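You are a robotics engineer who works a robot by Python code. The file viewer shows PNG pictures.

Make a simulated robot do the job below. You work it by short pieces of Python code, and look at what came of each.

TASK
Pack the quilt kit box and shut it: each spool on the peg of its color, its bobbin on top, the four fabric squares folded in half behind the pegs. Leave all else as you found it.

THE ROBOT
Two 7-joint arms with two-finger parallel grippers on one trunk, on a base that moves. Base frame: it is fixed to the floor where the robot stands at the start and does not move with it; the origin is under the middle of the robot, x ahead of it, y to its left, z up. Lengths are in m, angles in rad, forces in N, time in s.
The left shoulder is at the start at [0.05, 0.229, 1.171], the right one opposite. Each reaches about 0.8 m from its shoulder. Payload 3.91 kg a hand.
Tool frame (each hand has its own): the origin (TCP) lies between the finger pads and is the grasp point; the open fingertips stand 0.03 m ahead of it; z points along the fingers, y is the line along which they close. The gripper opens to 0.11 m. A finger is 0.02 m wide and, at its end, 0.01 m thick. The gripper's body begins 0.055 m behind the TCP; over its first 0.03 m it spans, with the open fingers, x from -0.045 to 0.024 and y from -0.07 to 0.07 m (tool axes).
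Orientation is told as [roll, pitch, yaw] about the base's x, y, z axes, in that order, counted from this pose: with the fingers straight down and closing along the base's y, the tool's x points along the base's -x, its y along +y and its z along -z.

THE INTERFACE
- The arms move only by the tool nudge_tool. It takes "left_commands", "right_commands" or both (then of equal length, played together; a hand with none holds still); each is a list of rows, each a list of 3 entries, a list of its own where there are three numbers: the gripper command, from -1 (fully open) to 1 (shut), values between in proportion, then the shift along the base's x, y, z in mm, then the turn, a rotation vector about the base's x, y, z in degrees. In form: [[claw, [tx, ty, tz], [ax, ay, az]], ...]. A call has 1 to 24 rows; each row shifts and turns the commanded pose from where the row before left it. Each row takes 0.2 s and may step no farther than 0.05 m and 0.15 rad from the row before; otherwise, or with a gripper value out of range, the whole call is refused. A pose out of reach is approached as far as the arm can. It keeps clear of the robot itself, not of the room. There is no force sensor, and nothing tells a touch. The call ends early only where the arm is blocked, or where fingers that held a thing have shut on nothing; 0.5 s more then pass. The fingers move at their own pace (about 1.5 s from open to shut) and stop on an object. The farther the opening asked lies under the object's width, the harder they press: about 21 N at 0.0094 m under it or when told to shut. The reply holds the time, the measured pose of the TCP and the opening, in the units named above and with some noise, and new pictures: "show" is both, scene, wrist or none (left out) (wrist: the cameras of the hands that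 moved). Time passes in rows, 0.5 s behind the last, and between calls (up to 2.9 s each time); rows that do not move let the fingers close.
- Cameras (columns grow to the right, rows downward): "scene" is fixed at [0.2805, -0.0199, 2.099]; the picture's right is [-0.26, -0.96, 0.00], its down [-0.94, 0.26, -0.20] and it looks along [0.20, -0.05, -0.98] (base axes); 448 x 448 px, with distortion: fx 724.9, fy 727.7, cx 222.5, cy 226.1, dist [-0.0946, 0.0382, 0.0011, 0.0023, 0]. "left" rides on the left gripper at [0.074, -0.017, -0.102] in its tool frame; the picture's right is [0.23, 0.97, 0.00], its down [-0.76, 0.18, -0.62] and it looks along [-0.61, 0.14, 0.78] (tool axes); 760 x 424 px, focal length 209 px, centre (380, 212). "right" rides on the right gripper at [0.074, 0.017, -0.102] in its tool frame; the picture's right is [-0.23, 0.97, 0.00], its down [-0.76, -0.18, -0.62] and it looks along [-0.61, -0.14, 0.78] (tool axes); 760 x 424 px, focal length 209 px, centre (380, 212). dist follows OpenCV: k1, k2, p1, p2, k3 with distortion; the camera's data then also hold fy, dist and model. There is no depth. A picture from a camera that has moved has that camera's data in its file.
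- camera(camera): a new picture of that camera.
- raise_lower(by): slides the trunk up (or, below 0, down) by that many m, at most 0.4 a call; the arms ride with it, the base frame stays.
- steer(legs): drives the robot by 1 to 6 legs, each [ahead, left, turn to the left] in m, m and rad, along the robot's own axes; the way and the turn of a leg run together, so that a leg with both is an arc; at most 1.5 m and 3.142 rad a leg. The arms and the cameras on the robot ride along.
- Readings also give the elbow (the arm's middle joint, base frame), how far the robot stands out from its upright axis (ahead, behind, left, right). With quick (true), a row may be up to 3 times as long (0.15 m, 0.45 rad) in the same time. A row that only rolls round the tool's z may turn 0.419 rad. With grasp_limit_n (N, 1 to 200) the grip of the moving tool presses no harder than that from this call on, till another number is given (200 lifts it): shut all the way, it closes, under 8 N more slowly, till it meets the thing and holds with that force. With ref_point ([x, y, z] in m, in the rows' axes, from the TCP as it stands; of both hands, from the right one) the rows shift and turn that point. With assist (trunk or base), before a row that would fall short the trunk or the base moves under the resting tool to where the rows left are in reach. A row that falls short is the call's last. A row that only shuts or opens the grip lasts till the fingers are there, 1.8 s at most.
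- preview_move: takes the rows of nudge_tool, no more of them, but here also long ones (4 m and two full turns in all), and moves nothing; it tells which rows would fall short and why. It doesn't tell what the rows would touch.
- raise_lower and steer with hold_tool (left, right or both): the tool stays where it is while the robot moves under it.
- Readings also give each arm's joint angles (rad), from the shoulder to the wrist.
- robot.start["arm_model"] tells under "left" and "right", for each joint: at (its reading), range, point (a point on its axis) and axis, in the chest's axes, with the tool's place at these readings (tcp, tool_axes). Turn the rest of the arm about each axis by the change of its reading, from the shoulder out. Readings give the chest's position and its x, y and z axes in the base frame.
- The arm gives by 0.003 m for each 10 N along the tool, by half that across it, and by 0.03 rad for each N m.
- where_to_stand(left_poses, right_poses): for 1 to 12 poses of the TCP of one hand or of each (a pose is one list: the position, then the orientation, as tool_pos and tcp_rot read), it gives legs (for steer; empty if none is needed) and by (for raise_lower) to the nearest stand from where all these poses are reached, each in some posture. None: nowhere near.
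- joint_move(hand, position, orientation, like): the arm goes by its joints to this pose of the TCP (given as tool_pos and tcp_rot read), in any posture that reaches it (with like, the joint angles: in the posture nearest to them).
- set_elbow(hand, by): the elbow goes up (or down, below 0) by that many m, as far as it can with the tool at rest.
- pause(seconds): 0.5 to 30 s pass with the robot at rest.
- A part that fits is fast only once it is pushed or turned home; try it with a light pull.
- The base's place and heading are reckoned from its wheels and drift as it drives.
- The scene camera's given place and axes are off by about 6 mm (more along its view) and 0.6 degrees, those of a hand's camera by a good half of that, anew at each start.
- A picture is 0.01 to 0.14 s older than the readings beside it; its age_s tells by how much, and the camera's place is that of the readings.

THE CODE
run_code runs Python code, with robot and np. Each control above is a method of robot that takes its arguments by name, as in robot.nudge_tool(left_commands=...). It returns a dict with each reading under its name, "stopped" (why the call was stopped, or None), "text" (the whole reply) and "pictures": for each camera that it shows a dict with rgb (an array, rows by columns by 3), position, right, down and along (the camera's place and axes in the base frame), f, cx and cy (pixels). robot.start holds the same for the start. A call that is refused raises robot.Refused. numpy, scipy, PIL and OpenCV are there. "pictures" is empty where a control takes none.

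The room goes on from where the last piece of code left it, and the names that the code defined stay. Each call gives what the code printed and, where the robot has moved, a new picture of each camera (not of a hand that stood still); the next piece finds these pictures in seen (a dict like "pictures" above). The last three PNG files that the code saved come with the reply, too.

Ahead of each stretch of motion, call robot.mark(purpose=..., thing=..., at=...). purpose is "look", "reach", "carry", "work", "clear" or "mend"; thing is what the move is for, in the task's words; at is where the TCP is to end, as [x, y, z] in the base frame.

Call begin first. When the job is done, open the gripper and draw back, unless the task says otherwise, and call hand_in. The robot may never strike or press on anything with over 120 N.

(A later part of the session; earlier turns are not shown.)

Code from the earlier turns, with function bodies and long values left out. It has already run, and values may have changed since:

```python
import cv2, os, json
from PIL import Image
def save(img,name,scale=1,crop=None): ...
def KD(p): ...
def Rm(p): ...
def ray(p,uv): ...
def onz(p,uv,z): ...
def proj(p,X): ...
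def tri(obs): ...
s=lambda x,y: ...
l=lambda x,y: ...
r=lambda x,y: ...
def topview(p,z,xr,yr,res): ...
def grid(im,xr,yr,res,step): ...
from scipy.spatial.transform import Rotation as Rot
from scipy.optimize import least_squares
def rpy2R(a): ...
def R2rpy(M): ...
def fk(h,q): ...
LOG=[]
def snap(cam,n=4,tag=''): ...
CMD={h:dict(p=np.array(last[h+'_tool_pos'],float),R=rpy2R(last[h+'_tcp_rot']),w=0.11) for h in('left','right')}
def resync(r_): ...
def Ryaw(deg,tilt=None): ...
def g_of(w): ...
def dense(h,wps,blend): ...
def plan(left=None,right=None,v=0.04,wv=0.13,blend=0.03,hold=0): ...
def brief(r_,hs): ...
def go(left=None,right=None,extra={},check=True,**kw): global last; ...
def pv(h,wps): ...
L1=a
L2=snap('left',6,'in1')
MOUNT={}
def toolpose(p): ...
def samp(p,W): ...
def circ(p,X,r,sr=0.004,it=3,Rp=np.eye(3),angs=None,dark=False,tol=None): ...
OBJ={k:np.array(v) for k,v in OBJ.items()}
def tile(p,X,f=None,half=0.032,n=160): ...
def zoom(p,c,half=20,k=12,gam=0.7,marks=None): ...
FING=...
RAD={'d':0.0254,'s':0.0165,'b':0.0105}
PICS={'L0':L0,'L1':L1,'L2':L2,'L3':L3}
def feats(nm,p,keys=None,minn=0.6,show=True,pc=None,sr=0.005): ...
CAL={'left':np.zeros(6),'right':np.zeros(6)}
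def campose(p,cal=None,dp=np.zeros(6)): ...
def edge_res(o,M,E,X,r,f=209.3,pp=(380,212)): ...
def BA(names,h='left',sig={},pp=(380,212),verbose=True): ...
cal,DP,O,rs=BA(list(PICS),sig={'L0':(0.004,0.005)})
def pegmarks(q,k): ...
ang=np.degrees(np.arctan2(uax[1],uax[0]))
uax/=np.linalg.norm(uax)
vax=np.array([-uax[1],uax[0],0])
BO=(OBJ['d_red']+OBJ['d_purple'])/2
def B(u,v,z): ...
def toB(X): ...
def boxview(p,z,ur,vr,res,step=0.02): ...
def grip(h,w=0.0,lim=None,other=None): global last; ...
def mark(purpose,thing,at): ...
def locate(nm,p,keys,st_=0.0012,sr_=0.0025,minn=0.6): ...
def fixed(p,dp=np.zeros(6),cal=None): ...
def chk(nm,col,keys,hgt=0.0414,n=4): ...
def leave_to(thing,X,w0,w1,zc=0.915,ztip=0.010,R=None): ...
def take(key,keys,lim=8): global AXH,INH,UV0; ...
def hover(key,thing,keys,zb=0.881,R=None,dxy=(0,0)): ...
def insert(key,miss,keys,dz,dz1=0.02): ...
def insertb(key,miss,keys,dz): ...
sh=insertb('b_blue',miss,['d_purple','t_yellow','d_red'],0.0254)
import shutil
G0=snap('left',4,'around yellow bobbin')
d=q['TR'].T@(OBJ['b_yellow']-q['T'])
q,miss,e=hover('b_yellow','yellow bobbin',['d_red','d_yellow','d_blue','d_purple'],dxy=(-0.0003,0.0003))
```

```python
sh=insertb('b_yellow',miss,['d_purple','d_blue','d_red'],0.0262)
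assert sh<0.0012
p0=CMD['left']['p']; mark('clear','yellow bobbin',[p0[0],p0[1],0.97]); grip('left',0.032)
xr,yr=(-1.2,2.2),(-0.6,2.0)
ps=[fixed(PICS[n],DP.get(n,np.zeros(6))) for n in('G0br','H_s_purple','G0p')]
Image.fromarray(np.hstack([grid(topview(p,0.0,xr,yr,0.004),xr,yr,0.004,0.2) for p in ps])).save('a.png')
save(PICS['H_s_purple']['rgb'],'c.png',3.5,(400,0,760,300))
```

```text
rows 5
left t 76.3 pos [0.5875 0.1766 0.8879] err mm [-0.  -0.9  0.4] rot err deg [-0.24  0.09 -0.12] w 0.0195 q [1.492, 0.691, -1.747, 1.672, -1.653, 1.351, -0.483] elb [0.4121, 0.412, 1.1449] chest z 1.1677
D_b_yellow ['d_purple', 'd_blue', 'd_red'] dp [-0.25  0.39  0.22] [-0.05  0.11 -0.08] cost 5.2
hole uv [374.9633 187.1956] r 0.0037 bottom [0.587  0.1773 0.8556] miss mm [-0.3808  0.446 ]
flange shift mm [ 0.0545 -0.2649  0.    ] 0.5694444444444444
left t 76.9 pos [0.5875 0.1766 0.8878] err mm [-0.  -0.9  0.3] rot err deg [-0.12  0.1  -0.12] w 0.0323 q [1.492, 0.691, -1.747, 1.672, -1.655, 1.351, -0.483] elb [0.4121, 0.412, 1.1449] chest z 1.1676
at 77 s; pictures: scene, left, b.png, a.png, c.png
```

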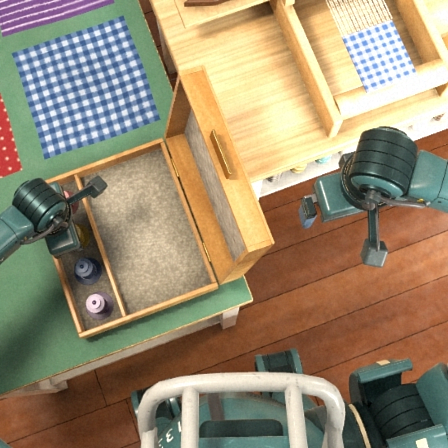

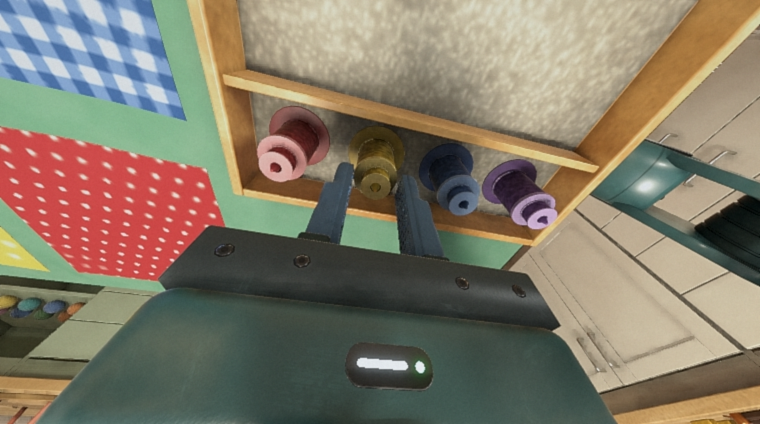

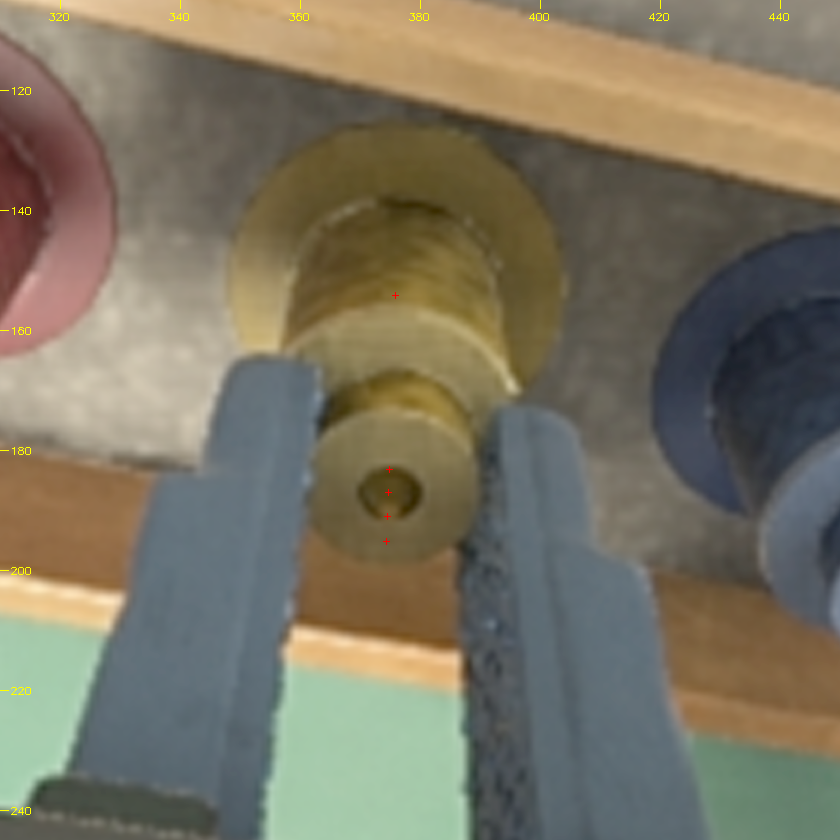

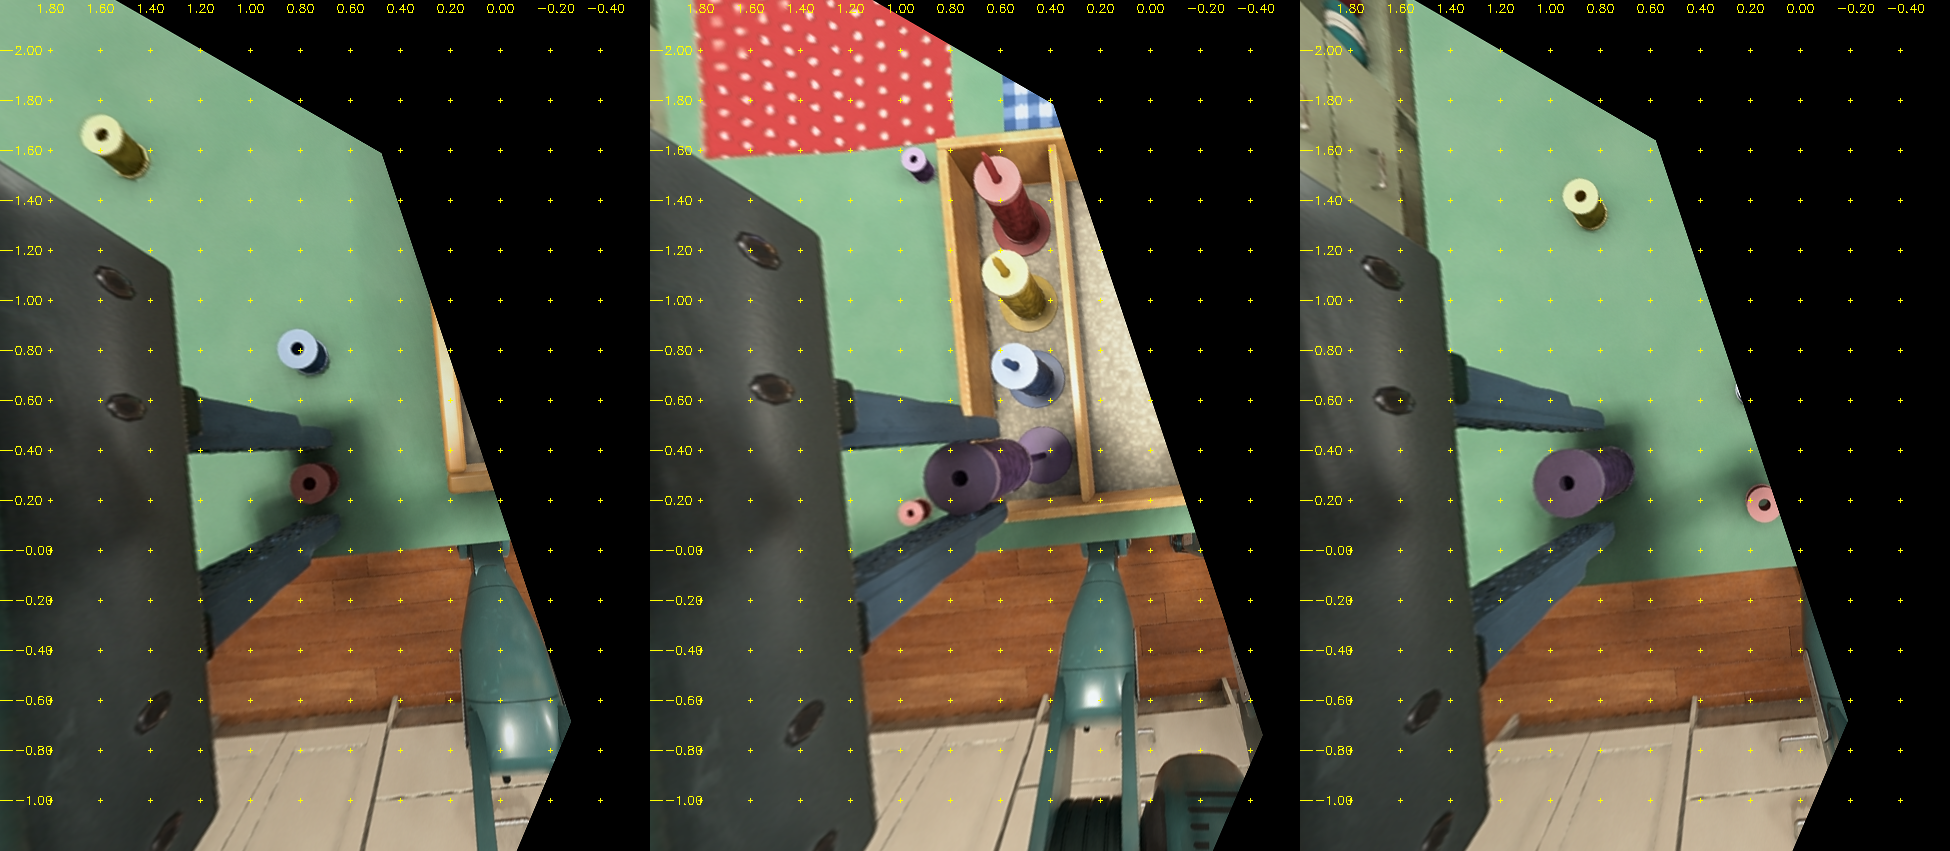

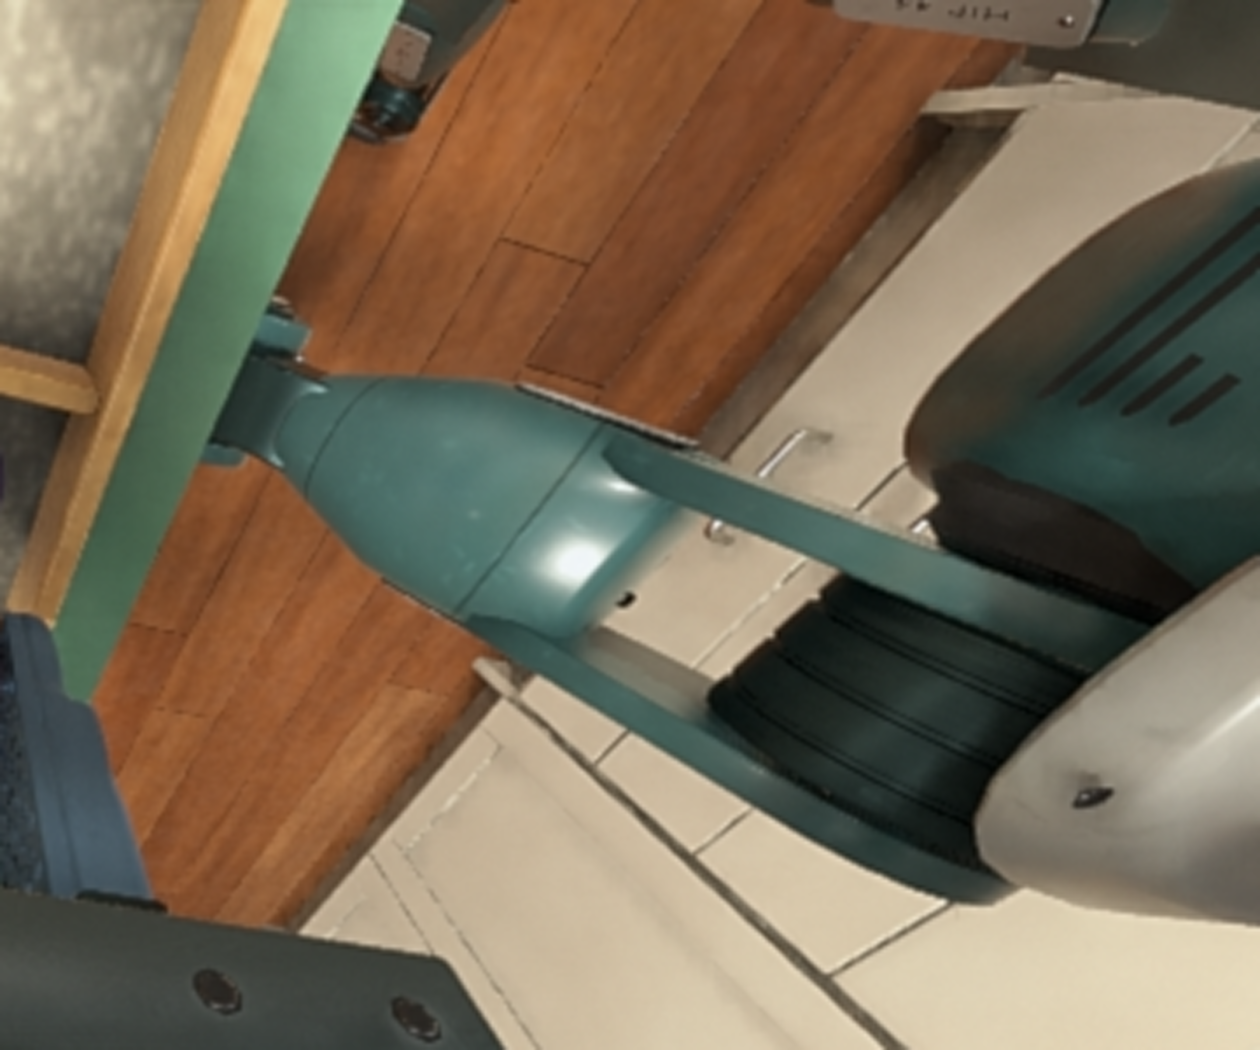

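```python
F1=fixed(L1,DP['L1']);F2=fixed(L2,DP['L2'])
R1=[p for p in LOG if p['cam']=='right' and p['tag']=='p1'][0]
Image.fromarray(np.hstack([boxview(p,0.801,(-0.22,0.80),(-0.32,0.36),0.00125,0.1) for p in(F1,F2,fixed(R1))])).save('a.png')
save(LOG[1]['rgb'],'b.png',4,(380,0,760,200))
```

```text
at 77 s; pictures: a.png, b.png
```

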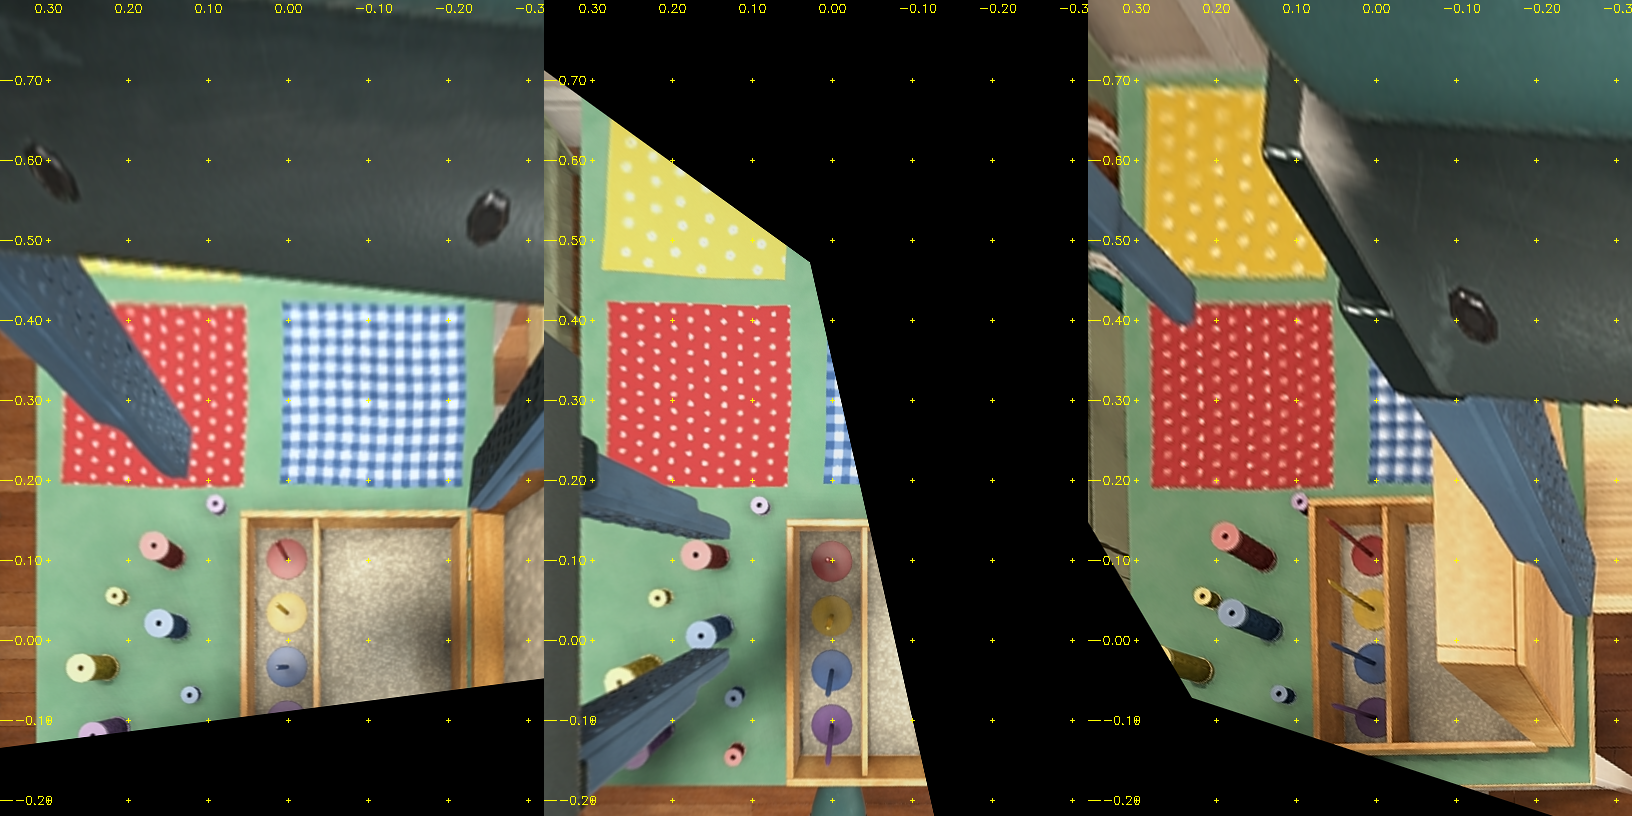

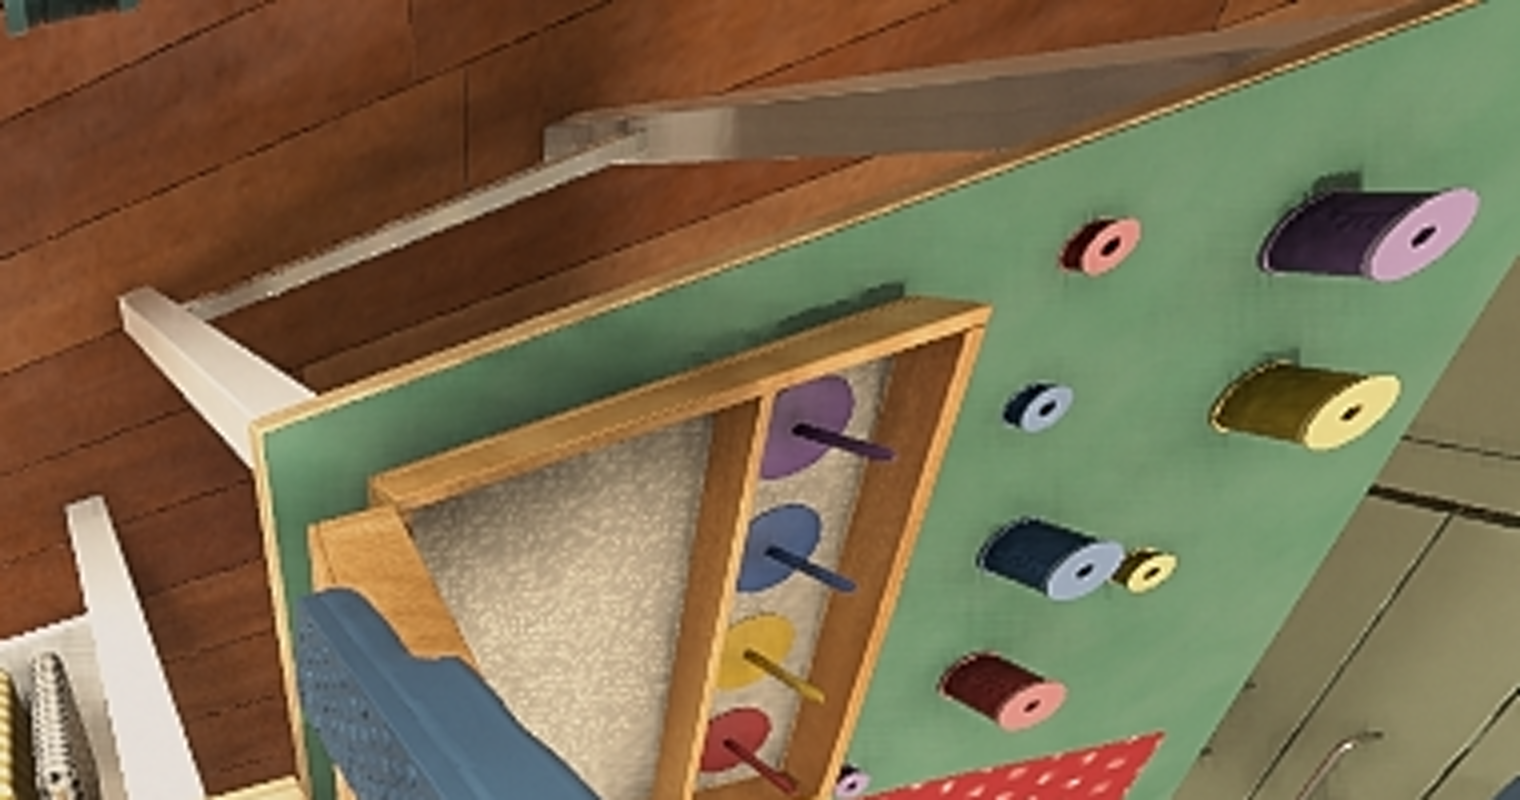

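```python
def Rh(h,fwd=0.,lean=0.,yaw=0.):
    # hands close along v, cameras outward; fwd: fingers point to the back of the table; lean: top of hand toward +u
    M=Ryaw(ang+yaw+(180 if h=='left' else 0))
    return Rot.from_rotvec(-uax*np.radians(fwd)).as_matrix()@Rot.from_rotvec(vax*np.radians(lean)).as_matrix()@M
print(Rh('left',20,0)[:,2]@vax, Rh('left',0,20)[:,2]@uax)
def pose(X,M): return [float(x) for x in X]+[float(x) for x in R2rpy(M)]
def pair(u,v,z,fwd=0,lean=0,d=0.09): return pose(B(u+d,v,z),Rh('left',fwd,lean)),pose(B(u-d,v,z),Rh('right',fwd,lean))
for nm,ps in {'box':[pair(0,-0.18,0.95,30),pair(0,-0.09,0.85,15)],'blue':[pair(0.307,-0.105,0.83)],'purple':[pair(0.57,-0.105,0.83)],'red':[pair(0.307,0.168,0.83)]}.items():
    w=robot.where_to_stand(left_poses=[p[0] for p in ps],right_poses=[p[1] for p in ps]); print(nm,w['text'])
print(w.keys())
```

```text
-0.34202014332566866 -0.3420201433256686
box legs: []
by: -0.1
blue legs: [[0.75, 0.675, 0.0], [0.0, 0.0, -1.571]]
by: -0.1
purple legs: None
by: None
red legs: [[0.45, 0.75, 0.0], [0.0, 0.0, -1.047]]
by: 0.0
dict_keys(['stopped', 'text', 'legs', 'by', 'pictures'])
at 77 s; pictures: scene
```

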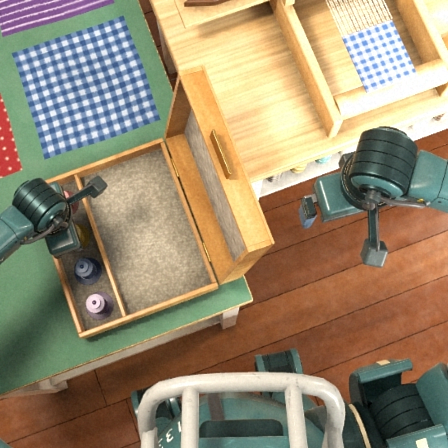

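```python
p0=CMD['left']['p'].copy()
mark('clear','yellow bobbin',[0.492,0.223,1.04])
go(left=[dict(p=p0+[0,0,0.06],v=0.03),dict(p=[0.492,0.223,1.04],R=Ryaw(90,[-18,0,0]),w=0.06)],blend=0.025)
Sa=snap('scene',4,'spools done')
def Rh(h,fwd=0.,lean=18.,yaw=0.):
    # fingers close along v, cameras inward, tops of the hands lean outward; fwd: fingers point to the back of the table
    M=Ryaw(ang+yaw+(0 if h=='left' else 180)); sg=1 if h=='left' else -1
    Y=Rot.from_euler('z',yaw,degrees=True).as_matrix()
    return Rot.from_rotvec(-Y@uax*np.radians(fwd)).as_matrix()@Rot.from_rotvec(Y@vax*np.radians(lean*sg)).as_matrix()@M
mark('reach','red fabric square',B(0.397,0.25,1.04))
last=robot.steer(legs=[[-0.08,0.45,0],[0,0.517,-1.477],[0,0.30,0]]); print(last['text']); resync(last)
```

```text
rows 7
left t 78.8 pos [0.4922 0.222  1.04  ] err mm [ 0.2 -1.   0. ] rot err deg [ 0.01 -0.   -0.22] w 0.0603 q [1.669, 1.175, -1.508, 2.1, -1.274, 1.431, -0.644] elb [0.299, 0.5079, 1.1849] chest z 1.1703
t: 90.8
left_tool_pos: [0.8999, 0.4785, 1.0401]
left_tcp_rot: [0.002, 0.312, 0.117]
left_gripper_width: 0.0603
left_joint angles: [1.669, 1.175, -1.508, 2.1, -1.272, 1.433, -0.642]
left_elbow: [1.161, 0.7038, 1.185]
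right_tool_pos: [0.442, 0.4628, 1.1813]
right_tcp_rot: [-0.002, -0.007, -1.447]
right_gripper_width: 0.11
right_joint angles: [2.52, 0.97, -1.984, 2.039, -0.951, 1.702, -2.15]
right_elbow: [0.1841, 0.608, 1.32]
trunk travel left (down, up): [-0.39, 0.113]
robot x, y, heading: [0.6333, 0.8295, -1.455]
stands out: [0.44, 0.3, 0.57, 0.54]
chest position: [0.6348, 0.8303, 1.1703]
chest axes: [[0.1179, -0.993, 0.0], [0.993, 0.1179, 0.0004], [-0.0004, 0.0, 1.0]]
cut short: leg 2
at 91 s; pictures: scene, right, left
```

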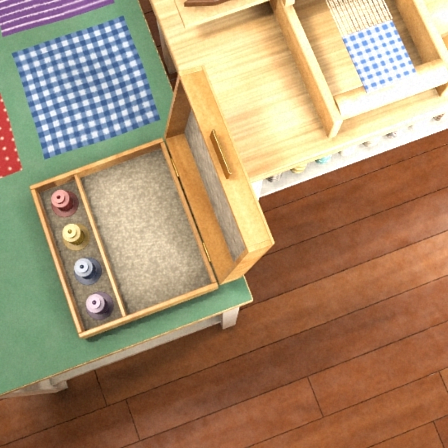

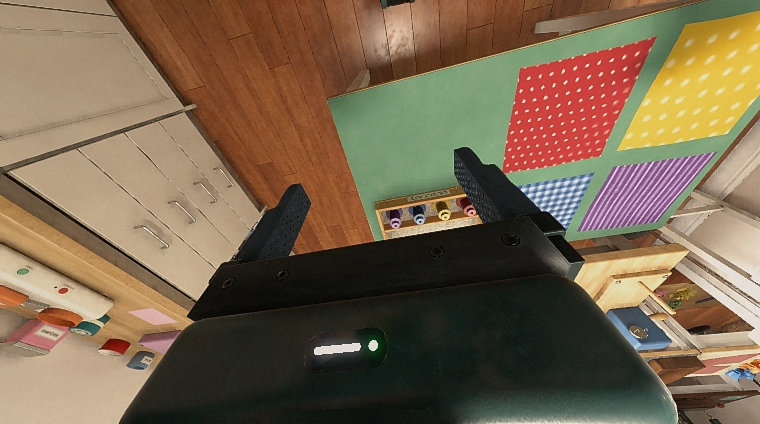

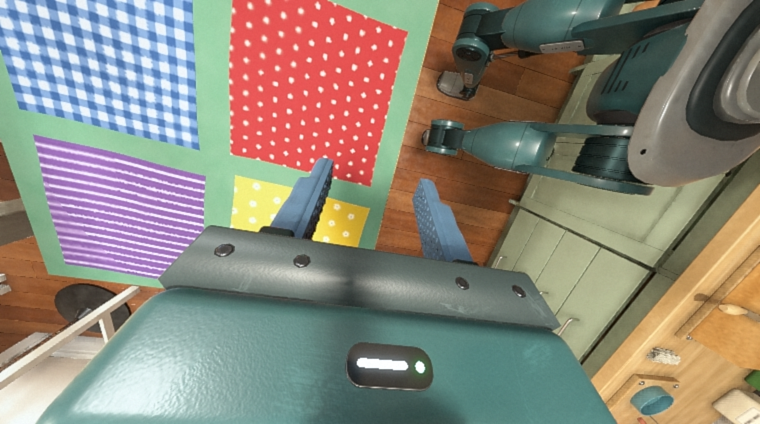

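```python
La=snap('left',5,'aisle'); Ra=snap('right',5,'aisle')
Image.fromarray(np.hstack([boxview(p,0.801,(-0.22,0.76),(-0.32,0.40),0.001,0.05) for p in(fixed(La),fixed(Ra))])).save('a.png')
Image.fromarray(np.hstack([zoom(R1,(298,196),25),zoom(R1,(464,163),25)])).save('b.png')
print(toB(np.r_[last['robot x, y, heading'][:2],0]))
```

```text
[0.1398 0.6456 0.    ]
at 91 s; pictures: a.png, b.png
```

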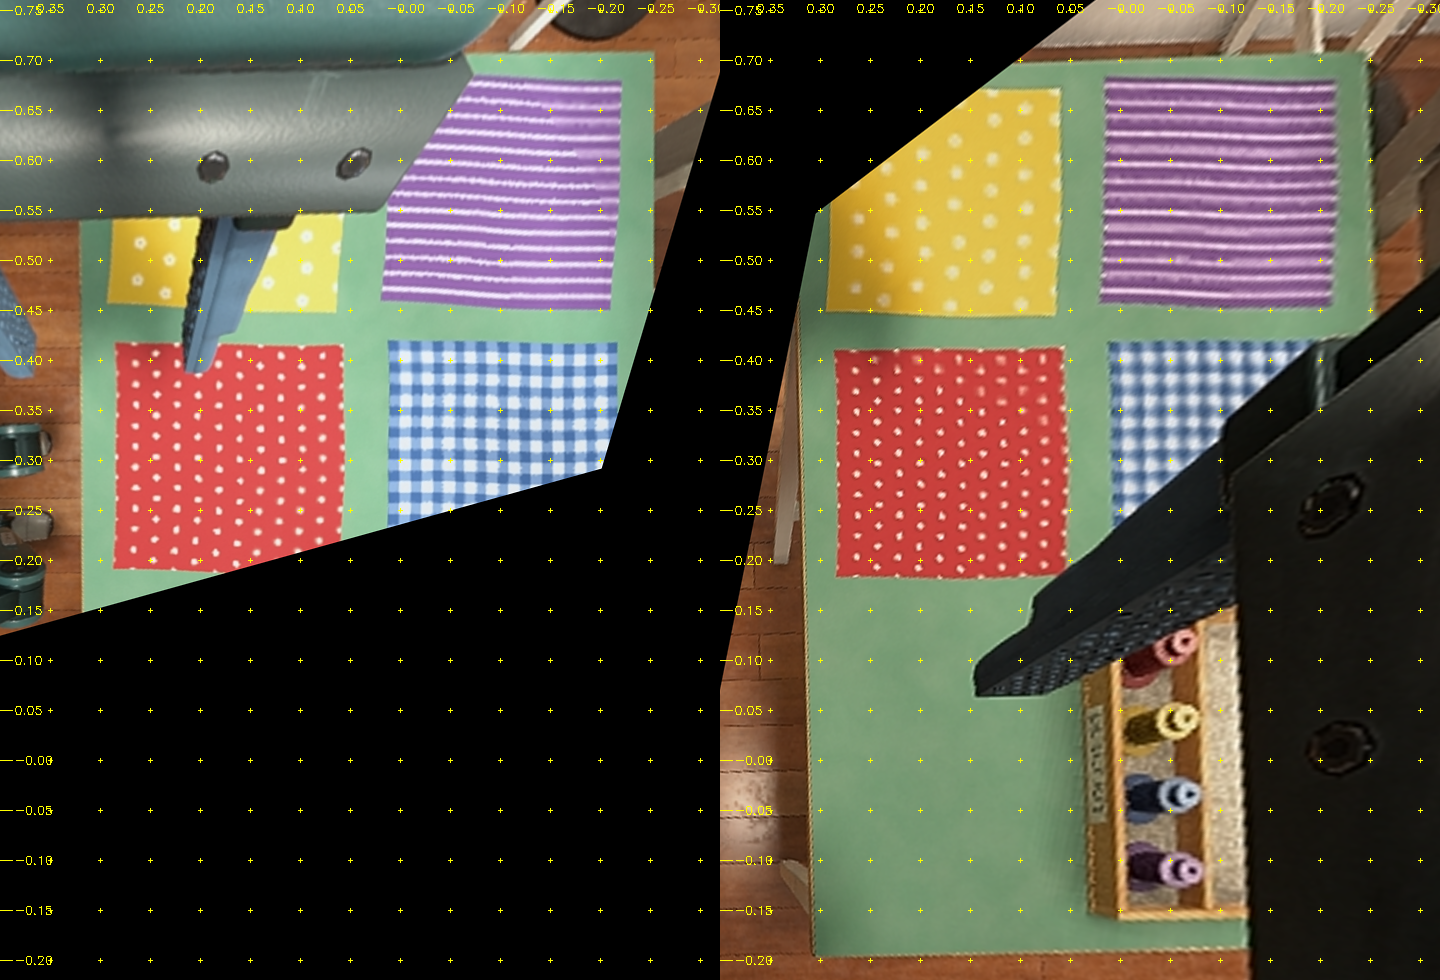

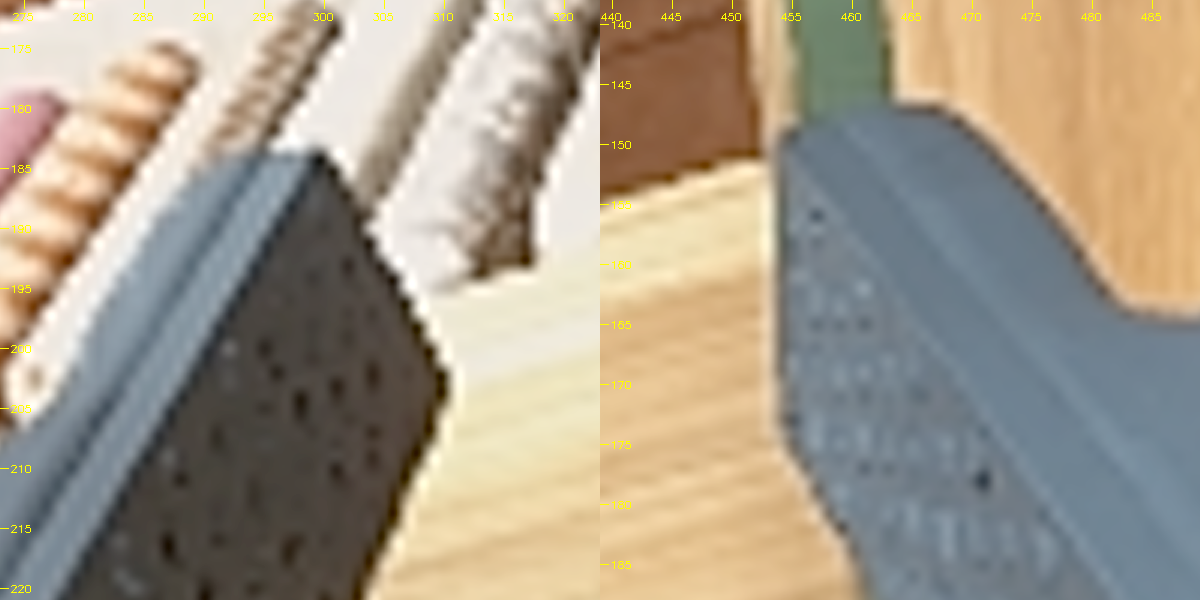

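```python
mark('reach','red fabric square',B(0.39,0.10,1.04))
last=robot.steer(legs=[[0.165,0.022,-0.02]]); print(last['text']); resync(last)
print(toB(np.r_[last['robot x, y, heading'][:2],0]))
Lb=snap('left',5,'standA'); Rb=snap('right',5,'standA')
```

```text
t: 92.5
left_tool_pos: [0.9316, 0.3117, 1.0398]
left_tcp_rot: [0.002, 0.312, 0.096]
left_gripper_width: 0.0603
left_joint angles: [1.669, 1.175, -1.508, 2.1, -1.272, 1.433, -0.642]
left_elbow: [1.197, 0.532, 1.1851]
right_tool_pos: [0.4738, 0.3053, 1.1814]
right_tcp_rot: [-0.001, -0.005, -1.468]
right_gripper_width: 0.11
right_joint angles: [2.52, 0.97, -1.984, 2.039, -0.951, 1.702, -2.15]
right_elbow: [0.2181, 0.457, 1.32]
trunk travel left (down, up): [-0.39, 0.113]
robot x, y, heading: [0.677, 0.6657, -1.468]
stands out: [0.44, 0.3, 0.57, 0.54]
chest position: [0.6742, 0.6685, 1.1702]
chest axes: [[0.0972, -0.9953, -0.0005], [0.9953, 0.0972, -0.0001], [0.0002, -0.0005, 1.0]]
[0.1679 0.4784 0.    ]
at 93 s; pictures: scene, right, left
```

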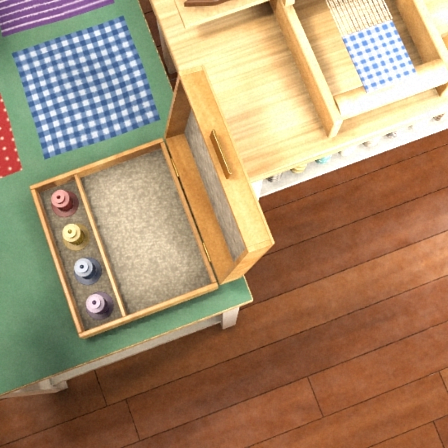

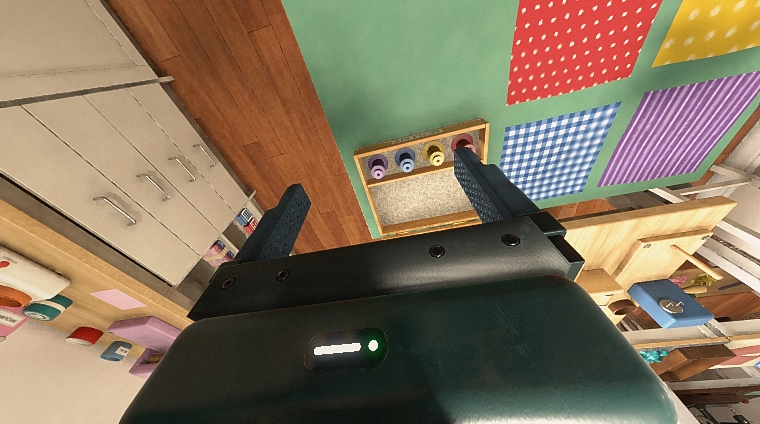

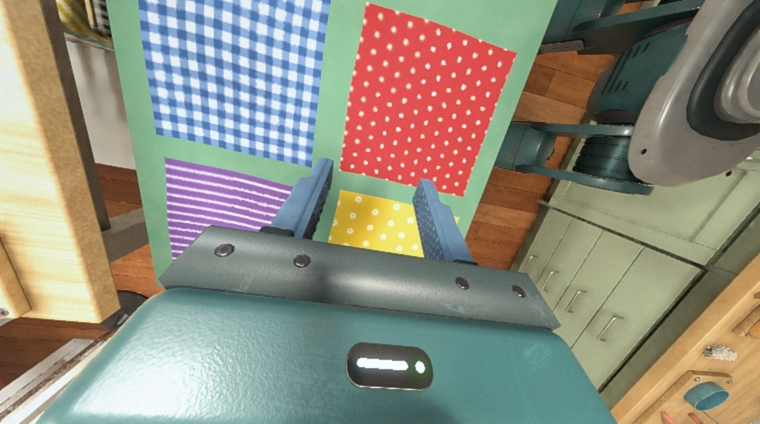

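```python
FING['right']=[((.01,-.055,.03),(299.8,183.3)),((-.01,-.055,.03),(310.6,203.5)),((.01,.055,.03),(453.8,149.2)),((-.01,.055,.03),(454.0,175.0))]
Rs0=LOG[1]
obs=[]
r3=lambda x,y:(420+(x+.5)/3-.5,(y+.5)/3-.5)
keys=[k for k in OBJ if k[0] in 'sb']
calr=np.array([0.,0.004,0,0,0,0])
ims=[]
for it in range(3):
    obs=[];ims=[]
    for j,p in enumerate((Rs0,R1)):
        dp=np.zeros(6) if it==0 else dps[j]
        q=fixed(p,dp,calr); row=[]
        for k in keys:
            uv=proj(q,OBJ[k])
            f=circ(q,OBJ[k],RAD[k[0]],sr=0.008 if it==0 else 0.004) if (5<uv[0]<750 and uv[1]>5) else None
            row.append(tile(q,OBJ[k],f,n=120))
            if f and f['n']>0.8: obs.append((j,OBJ[k],f['uv']))
        ims.append(np.hstack(row))
    def res(x):
        c=x[:6];d=x[6:].reshape(2,6); out=[c[:3]/.003,c[3:]/.006,d[0,:3]/.003,d[0,3:]/.004,d[1,:3]/.002,d[1,3:]/.003]
        for j,X,uv in obs: out.append((proj(fixed((Rs0,R1)[j],d[j],c),X)-uv)/0.3)
        t,M=MOUNT['right']; M=Rot.from_rotvec(c[3:]).as_matrix()@M
        for X,uv in FING['right']:
            cc=(np.array(X)-t-c[:3])@M; out.append((cc[:2]/cc[2]*209.3+np.array([380,211.7])-uv)/0.5)
        return np.concatenate(out)
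    sol=least_squares(res,np.r_[calr,np.zeros(12)],x_scale=1e-3,loss='soft_l1'); calr=sol.x[:6]; dps=sol.x[6:].reshape(2,6)
    print(len(obs),sol.cost,calr[:3]*1000,np.degrees(calr[3:]),dps[:,:3]*1000,np.degrees(dps[:,3:]))
CAL['right']=calr
Image.fromarray(np.vstack(ims)).save('a.png')
def cloth_quad(q,c,half=0.135,z=0.801,res=0.0005):
    ur,vr=(c[0]-half,c[0]+half),(c[1]-half,c[1]+half)
    im=boxview(q,z,ur,vr,res,0); f=im.astype(float)
    green=(f[...,1]>f[...,0]*1.12)&(f[...,1]>f[...,2]*1.05)
    m=cv2.morphologyEx(((~green)&(f.sum(-1)>0)).astype(np.uint8),cv2.MORPH_OPEN,np.ones((5,5),np.uint8))
    n,lab=cv2.connectedComponents(m); m=lab==lab[m.shape[0]//2,m.shape[1]//2]
    rr,cc=np.nonzero(m); U=ur[1]-rr*res; V=vr[1]-cc*res
    C=np.array([[U[i],V[i]] for i in[np.argmax(su*U+sv*V) for su,sv in((1,1),(1,-1),(-1,-1),(-1,1))]])
    im=im.copy()
    for u,v in C: cv2.circle(im,(int((vr[1]-v)/res),int((ur[1]-u)/res)),4,(255,255,0),1)
    return C,im
out=[]
for nm,q in(('L2',F2),('Lb',fixed(Lb)),('Ra',fixed(Ra))):
    C,im=cloth_quad(q,(0.307,0.168)); print(nm,'red',C.ravel(),C.mean(0)); out.append(im[:540,:540])
C,im=cloth_quad(F1,(0.307,-0.105),0.125); print('L1 blue',C.ravel(),C.mean(0))
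Image.fromarray(np.hstack(out)).save('b.png')
Image.fromarray(np.hstack([boxview(p,0.801,(-0.22,0.76),(-0.32,0.40),0.001,0.05) for p in(fixed(Lb),fixed(Rb))])).save('c.png')
```

```text
10 9.243868060062821 [-2.6909  3.2899 -1.7964] [-0.1902  0.7078  0.4759] [[-1.4899  2.1899  0.2143]
 [-0.5228 -0.243   0.5175]] [[ 0.0393  0.0642 -0.1661]
 [ 0.0446  0.0972 -0.1411]]
11 9.731462566671016 [-2.6302  3.2424 -1.7598] [-0.2078  0.682   0.476 ] [[-1.9367  1.8849 -0.1149]
 [-0.5741 -0.2945  0.4256]] [[ 0.0633  0.0472 -0.186 ]
 [ 0.0358  0.1104 -0.1367]]
11 9.710839382106673 [-2.631   3.2442 -1.7606] [-0.2073  0.6824  0.4762] [[-1.9354  1.8928 -0.1007]
 [-0.5733 -0.2925  0.4273]] [[ 0.0625  0.0475 -0.1862]
 [ 0.0361  0.1102 -0.1365]]
L2 red [0.4255 0.2825 0.4195 0.0545 0.1925 0.0555 0.1725 0.303 ] [0.3025 0.1739]
Lb red [0.4205 0.286  0.418  0.0585 0.191  0.0595 0.1935 0.288 ] [0.3058 0.173 ]
Ra red [0.418  0.2845 0.417  0.055  0.1725 0.0335 0.1875 0.2865] [0.2987 0.1649]
L1 blue [ 0.423   0.0065  0.4205 -0.218   0.194  -0.217   0.1975  0.0105] [ 0.3087 -0.1045]
at 93 s; pictures: a.png, b.png, c.png
```

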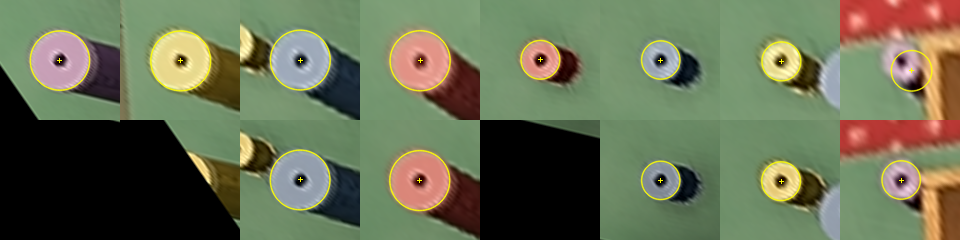

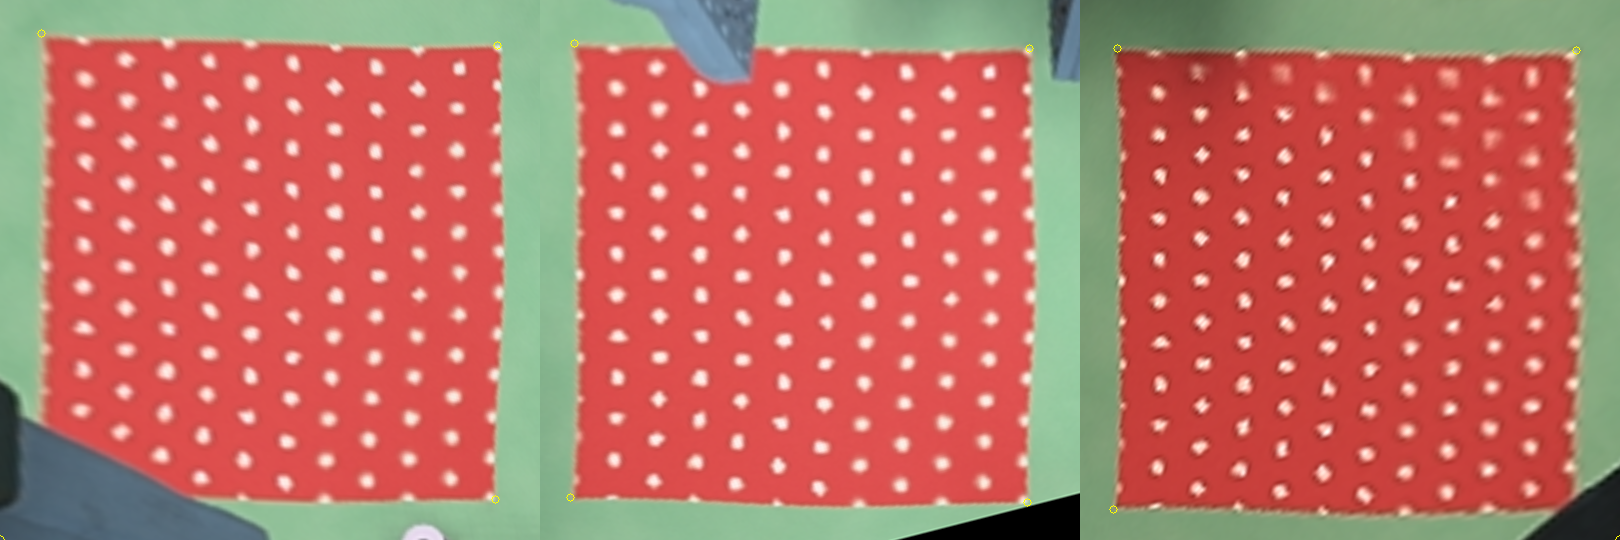

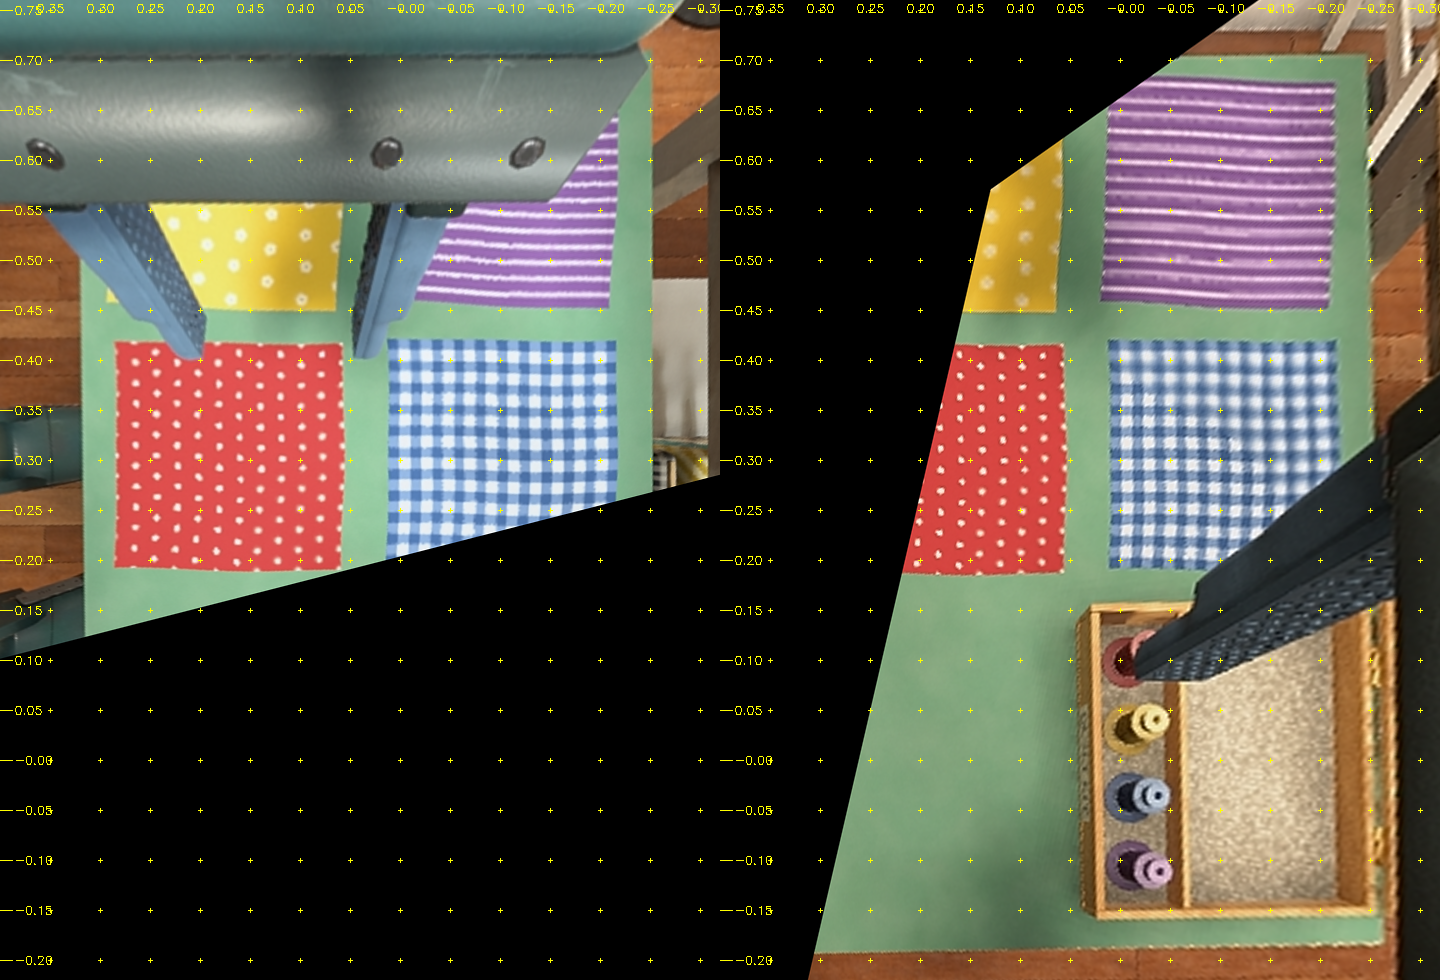

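```python
BO=BO-0.002*uax+0.004*vax
def tcp_for(h,u,v,z,M):
    # (u,v,z): the middle of the outer fingertip edge, which is the lowest part of the leaning hand
    return B(u,v,z)-M@np.array([-0.01,0,0.03])
def both(u,v,z,fwd=0,d=0.094,yaw=0,lean=18,dz=(0,0),**kw):
    o=[]
    for (h,sg),zz in zip((('left',1),('right',-1)),dz):
        M=Rh(h,fwd,lean,yaw); a=np.radians(yaw)
        o.append(dict(p=tcp_for(h,u+sg*d*np.cos(a),v+sg*d*np.sin(a),z+zz,M),R=M,**kw))
    return o
def split(seq): return dict(left=[s_[0] for s_ in seq],right=[s_[1] for s_ in seq])
def prev(seq):
    d=split(seq); print(robot.preview_move(left_commands=pv('left',d['left']),right_commands=pv('right',d['right']))['text'])
def wristdist(seq,cz):
    c=np.array(last['chest position']); A=np.array(last['chest axes'])
    for s_ in seq:
        print([round(float(np.linalg.norm(w['p']-0.19*w['R'][:,2]-(np.r_[c[:2],cz]+A[0]*0.05+A[1]*0.229*sg))),3) for w,sg in zip(s_,(1,-1))])
seq=[both(.307,.169,.83),both(.307,.169,.80),both(.307,.169,.98),both(0,.0,1.0,15),both(0,-.19,.92,30),both(0,-.09,.815,10),both(0,-.09,.92,10),both(.308,-.105,.9),both(.308,-.105,.80)]
prev(seq); wristdist(seq,1.17); print(); wristdist(seq,1.09)
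```

```text
every row is in reach
[0.296, 0.36]
[0.31, 0.371]
[0.268, 0.337]
[0.447, 0.384]
[0.571, 0.523]
[0.559, 0.51]
[0.541, 0.49]
[0.54, 0.577]
[0.56, 0.595]

[0.271, 0.34]
[0.278, 0.345]
[0.286, 0.351]
[0.461, 0.4]
[0.567, 0.519]
[0.544, 0.493]
[0.541, 0.49]
[0.538, 0.575]
[0.543, 0.579]
at 93 s; pictures: scene
```

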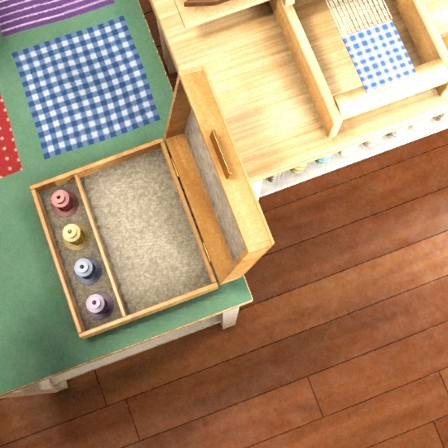

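```python
a_=both(.307,.169,.89,w=0.05); b_=both(.307,.169,.825,w=0.05,v=0.025) if False else None
def both(uu,vv,z,fwd=0,d=0.094,yaw=0,lean=18,dz=(0,0),**kw):
    o=[]
    for (h,sg),zz in zip((('left',1),('right',-1)),dz):
        M=Rh(h,fwd,lean,yaw); a=np.radians(yaw)
        o.append(dict(p=tcp_for(h,uu+sg*d*np.cos(a),vv+sg*d*np.sin(a),z+zz,M),R=M,**kw))
    return o
mark('reach','red fabric square',both(.307,.169,.80)[0]['p'])
go(**split([both(.307,.169,.89,w=0.05),both(.307,.169,.825,w=0.05,v=0.025)]),blend=0.04)
Lc=snap('left',5,'over red'); Rc=snap('right',5,'over red')
Image.fromarray(np.hstack([boxview(p,0.801,(0.16,0.45),(0.02,0.32),0.0005,0.02) for p in(fixed(Lb),fixed(Lc),fixed(Rc))])).save('a.png')
```

```text
rows 17
left t 97.3 pos [0.9353 0.3831 0.8568] err mm [-0.1 -0.2  0.2] rot err deg [-0.01  0.1   0.12] w 0.0514 q [1.257, 1.302, -1.749, 2.251, -1.756, 0.997, -0.639] elb [1.209, 0.5749, 1.1361] chest z 1.171
right t 97.3 pos [0.7484 0.3664 0.8565] err mm [-0.4  0.7 -0.1] rot err deg [-0.11  0.06  0.  ] w 0.0498 q [2.091, -0.223, -2.52, 2.009, -1.772, 0.157, 0.674] elb [0.5568, 0.338, 1.3061] chest z 1.171
at 97 s; pictures: scene, right, left, a.png
```

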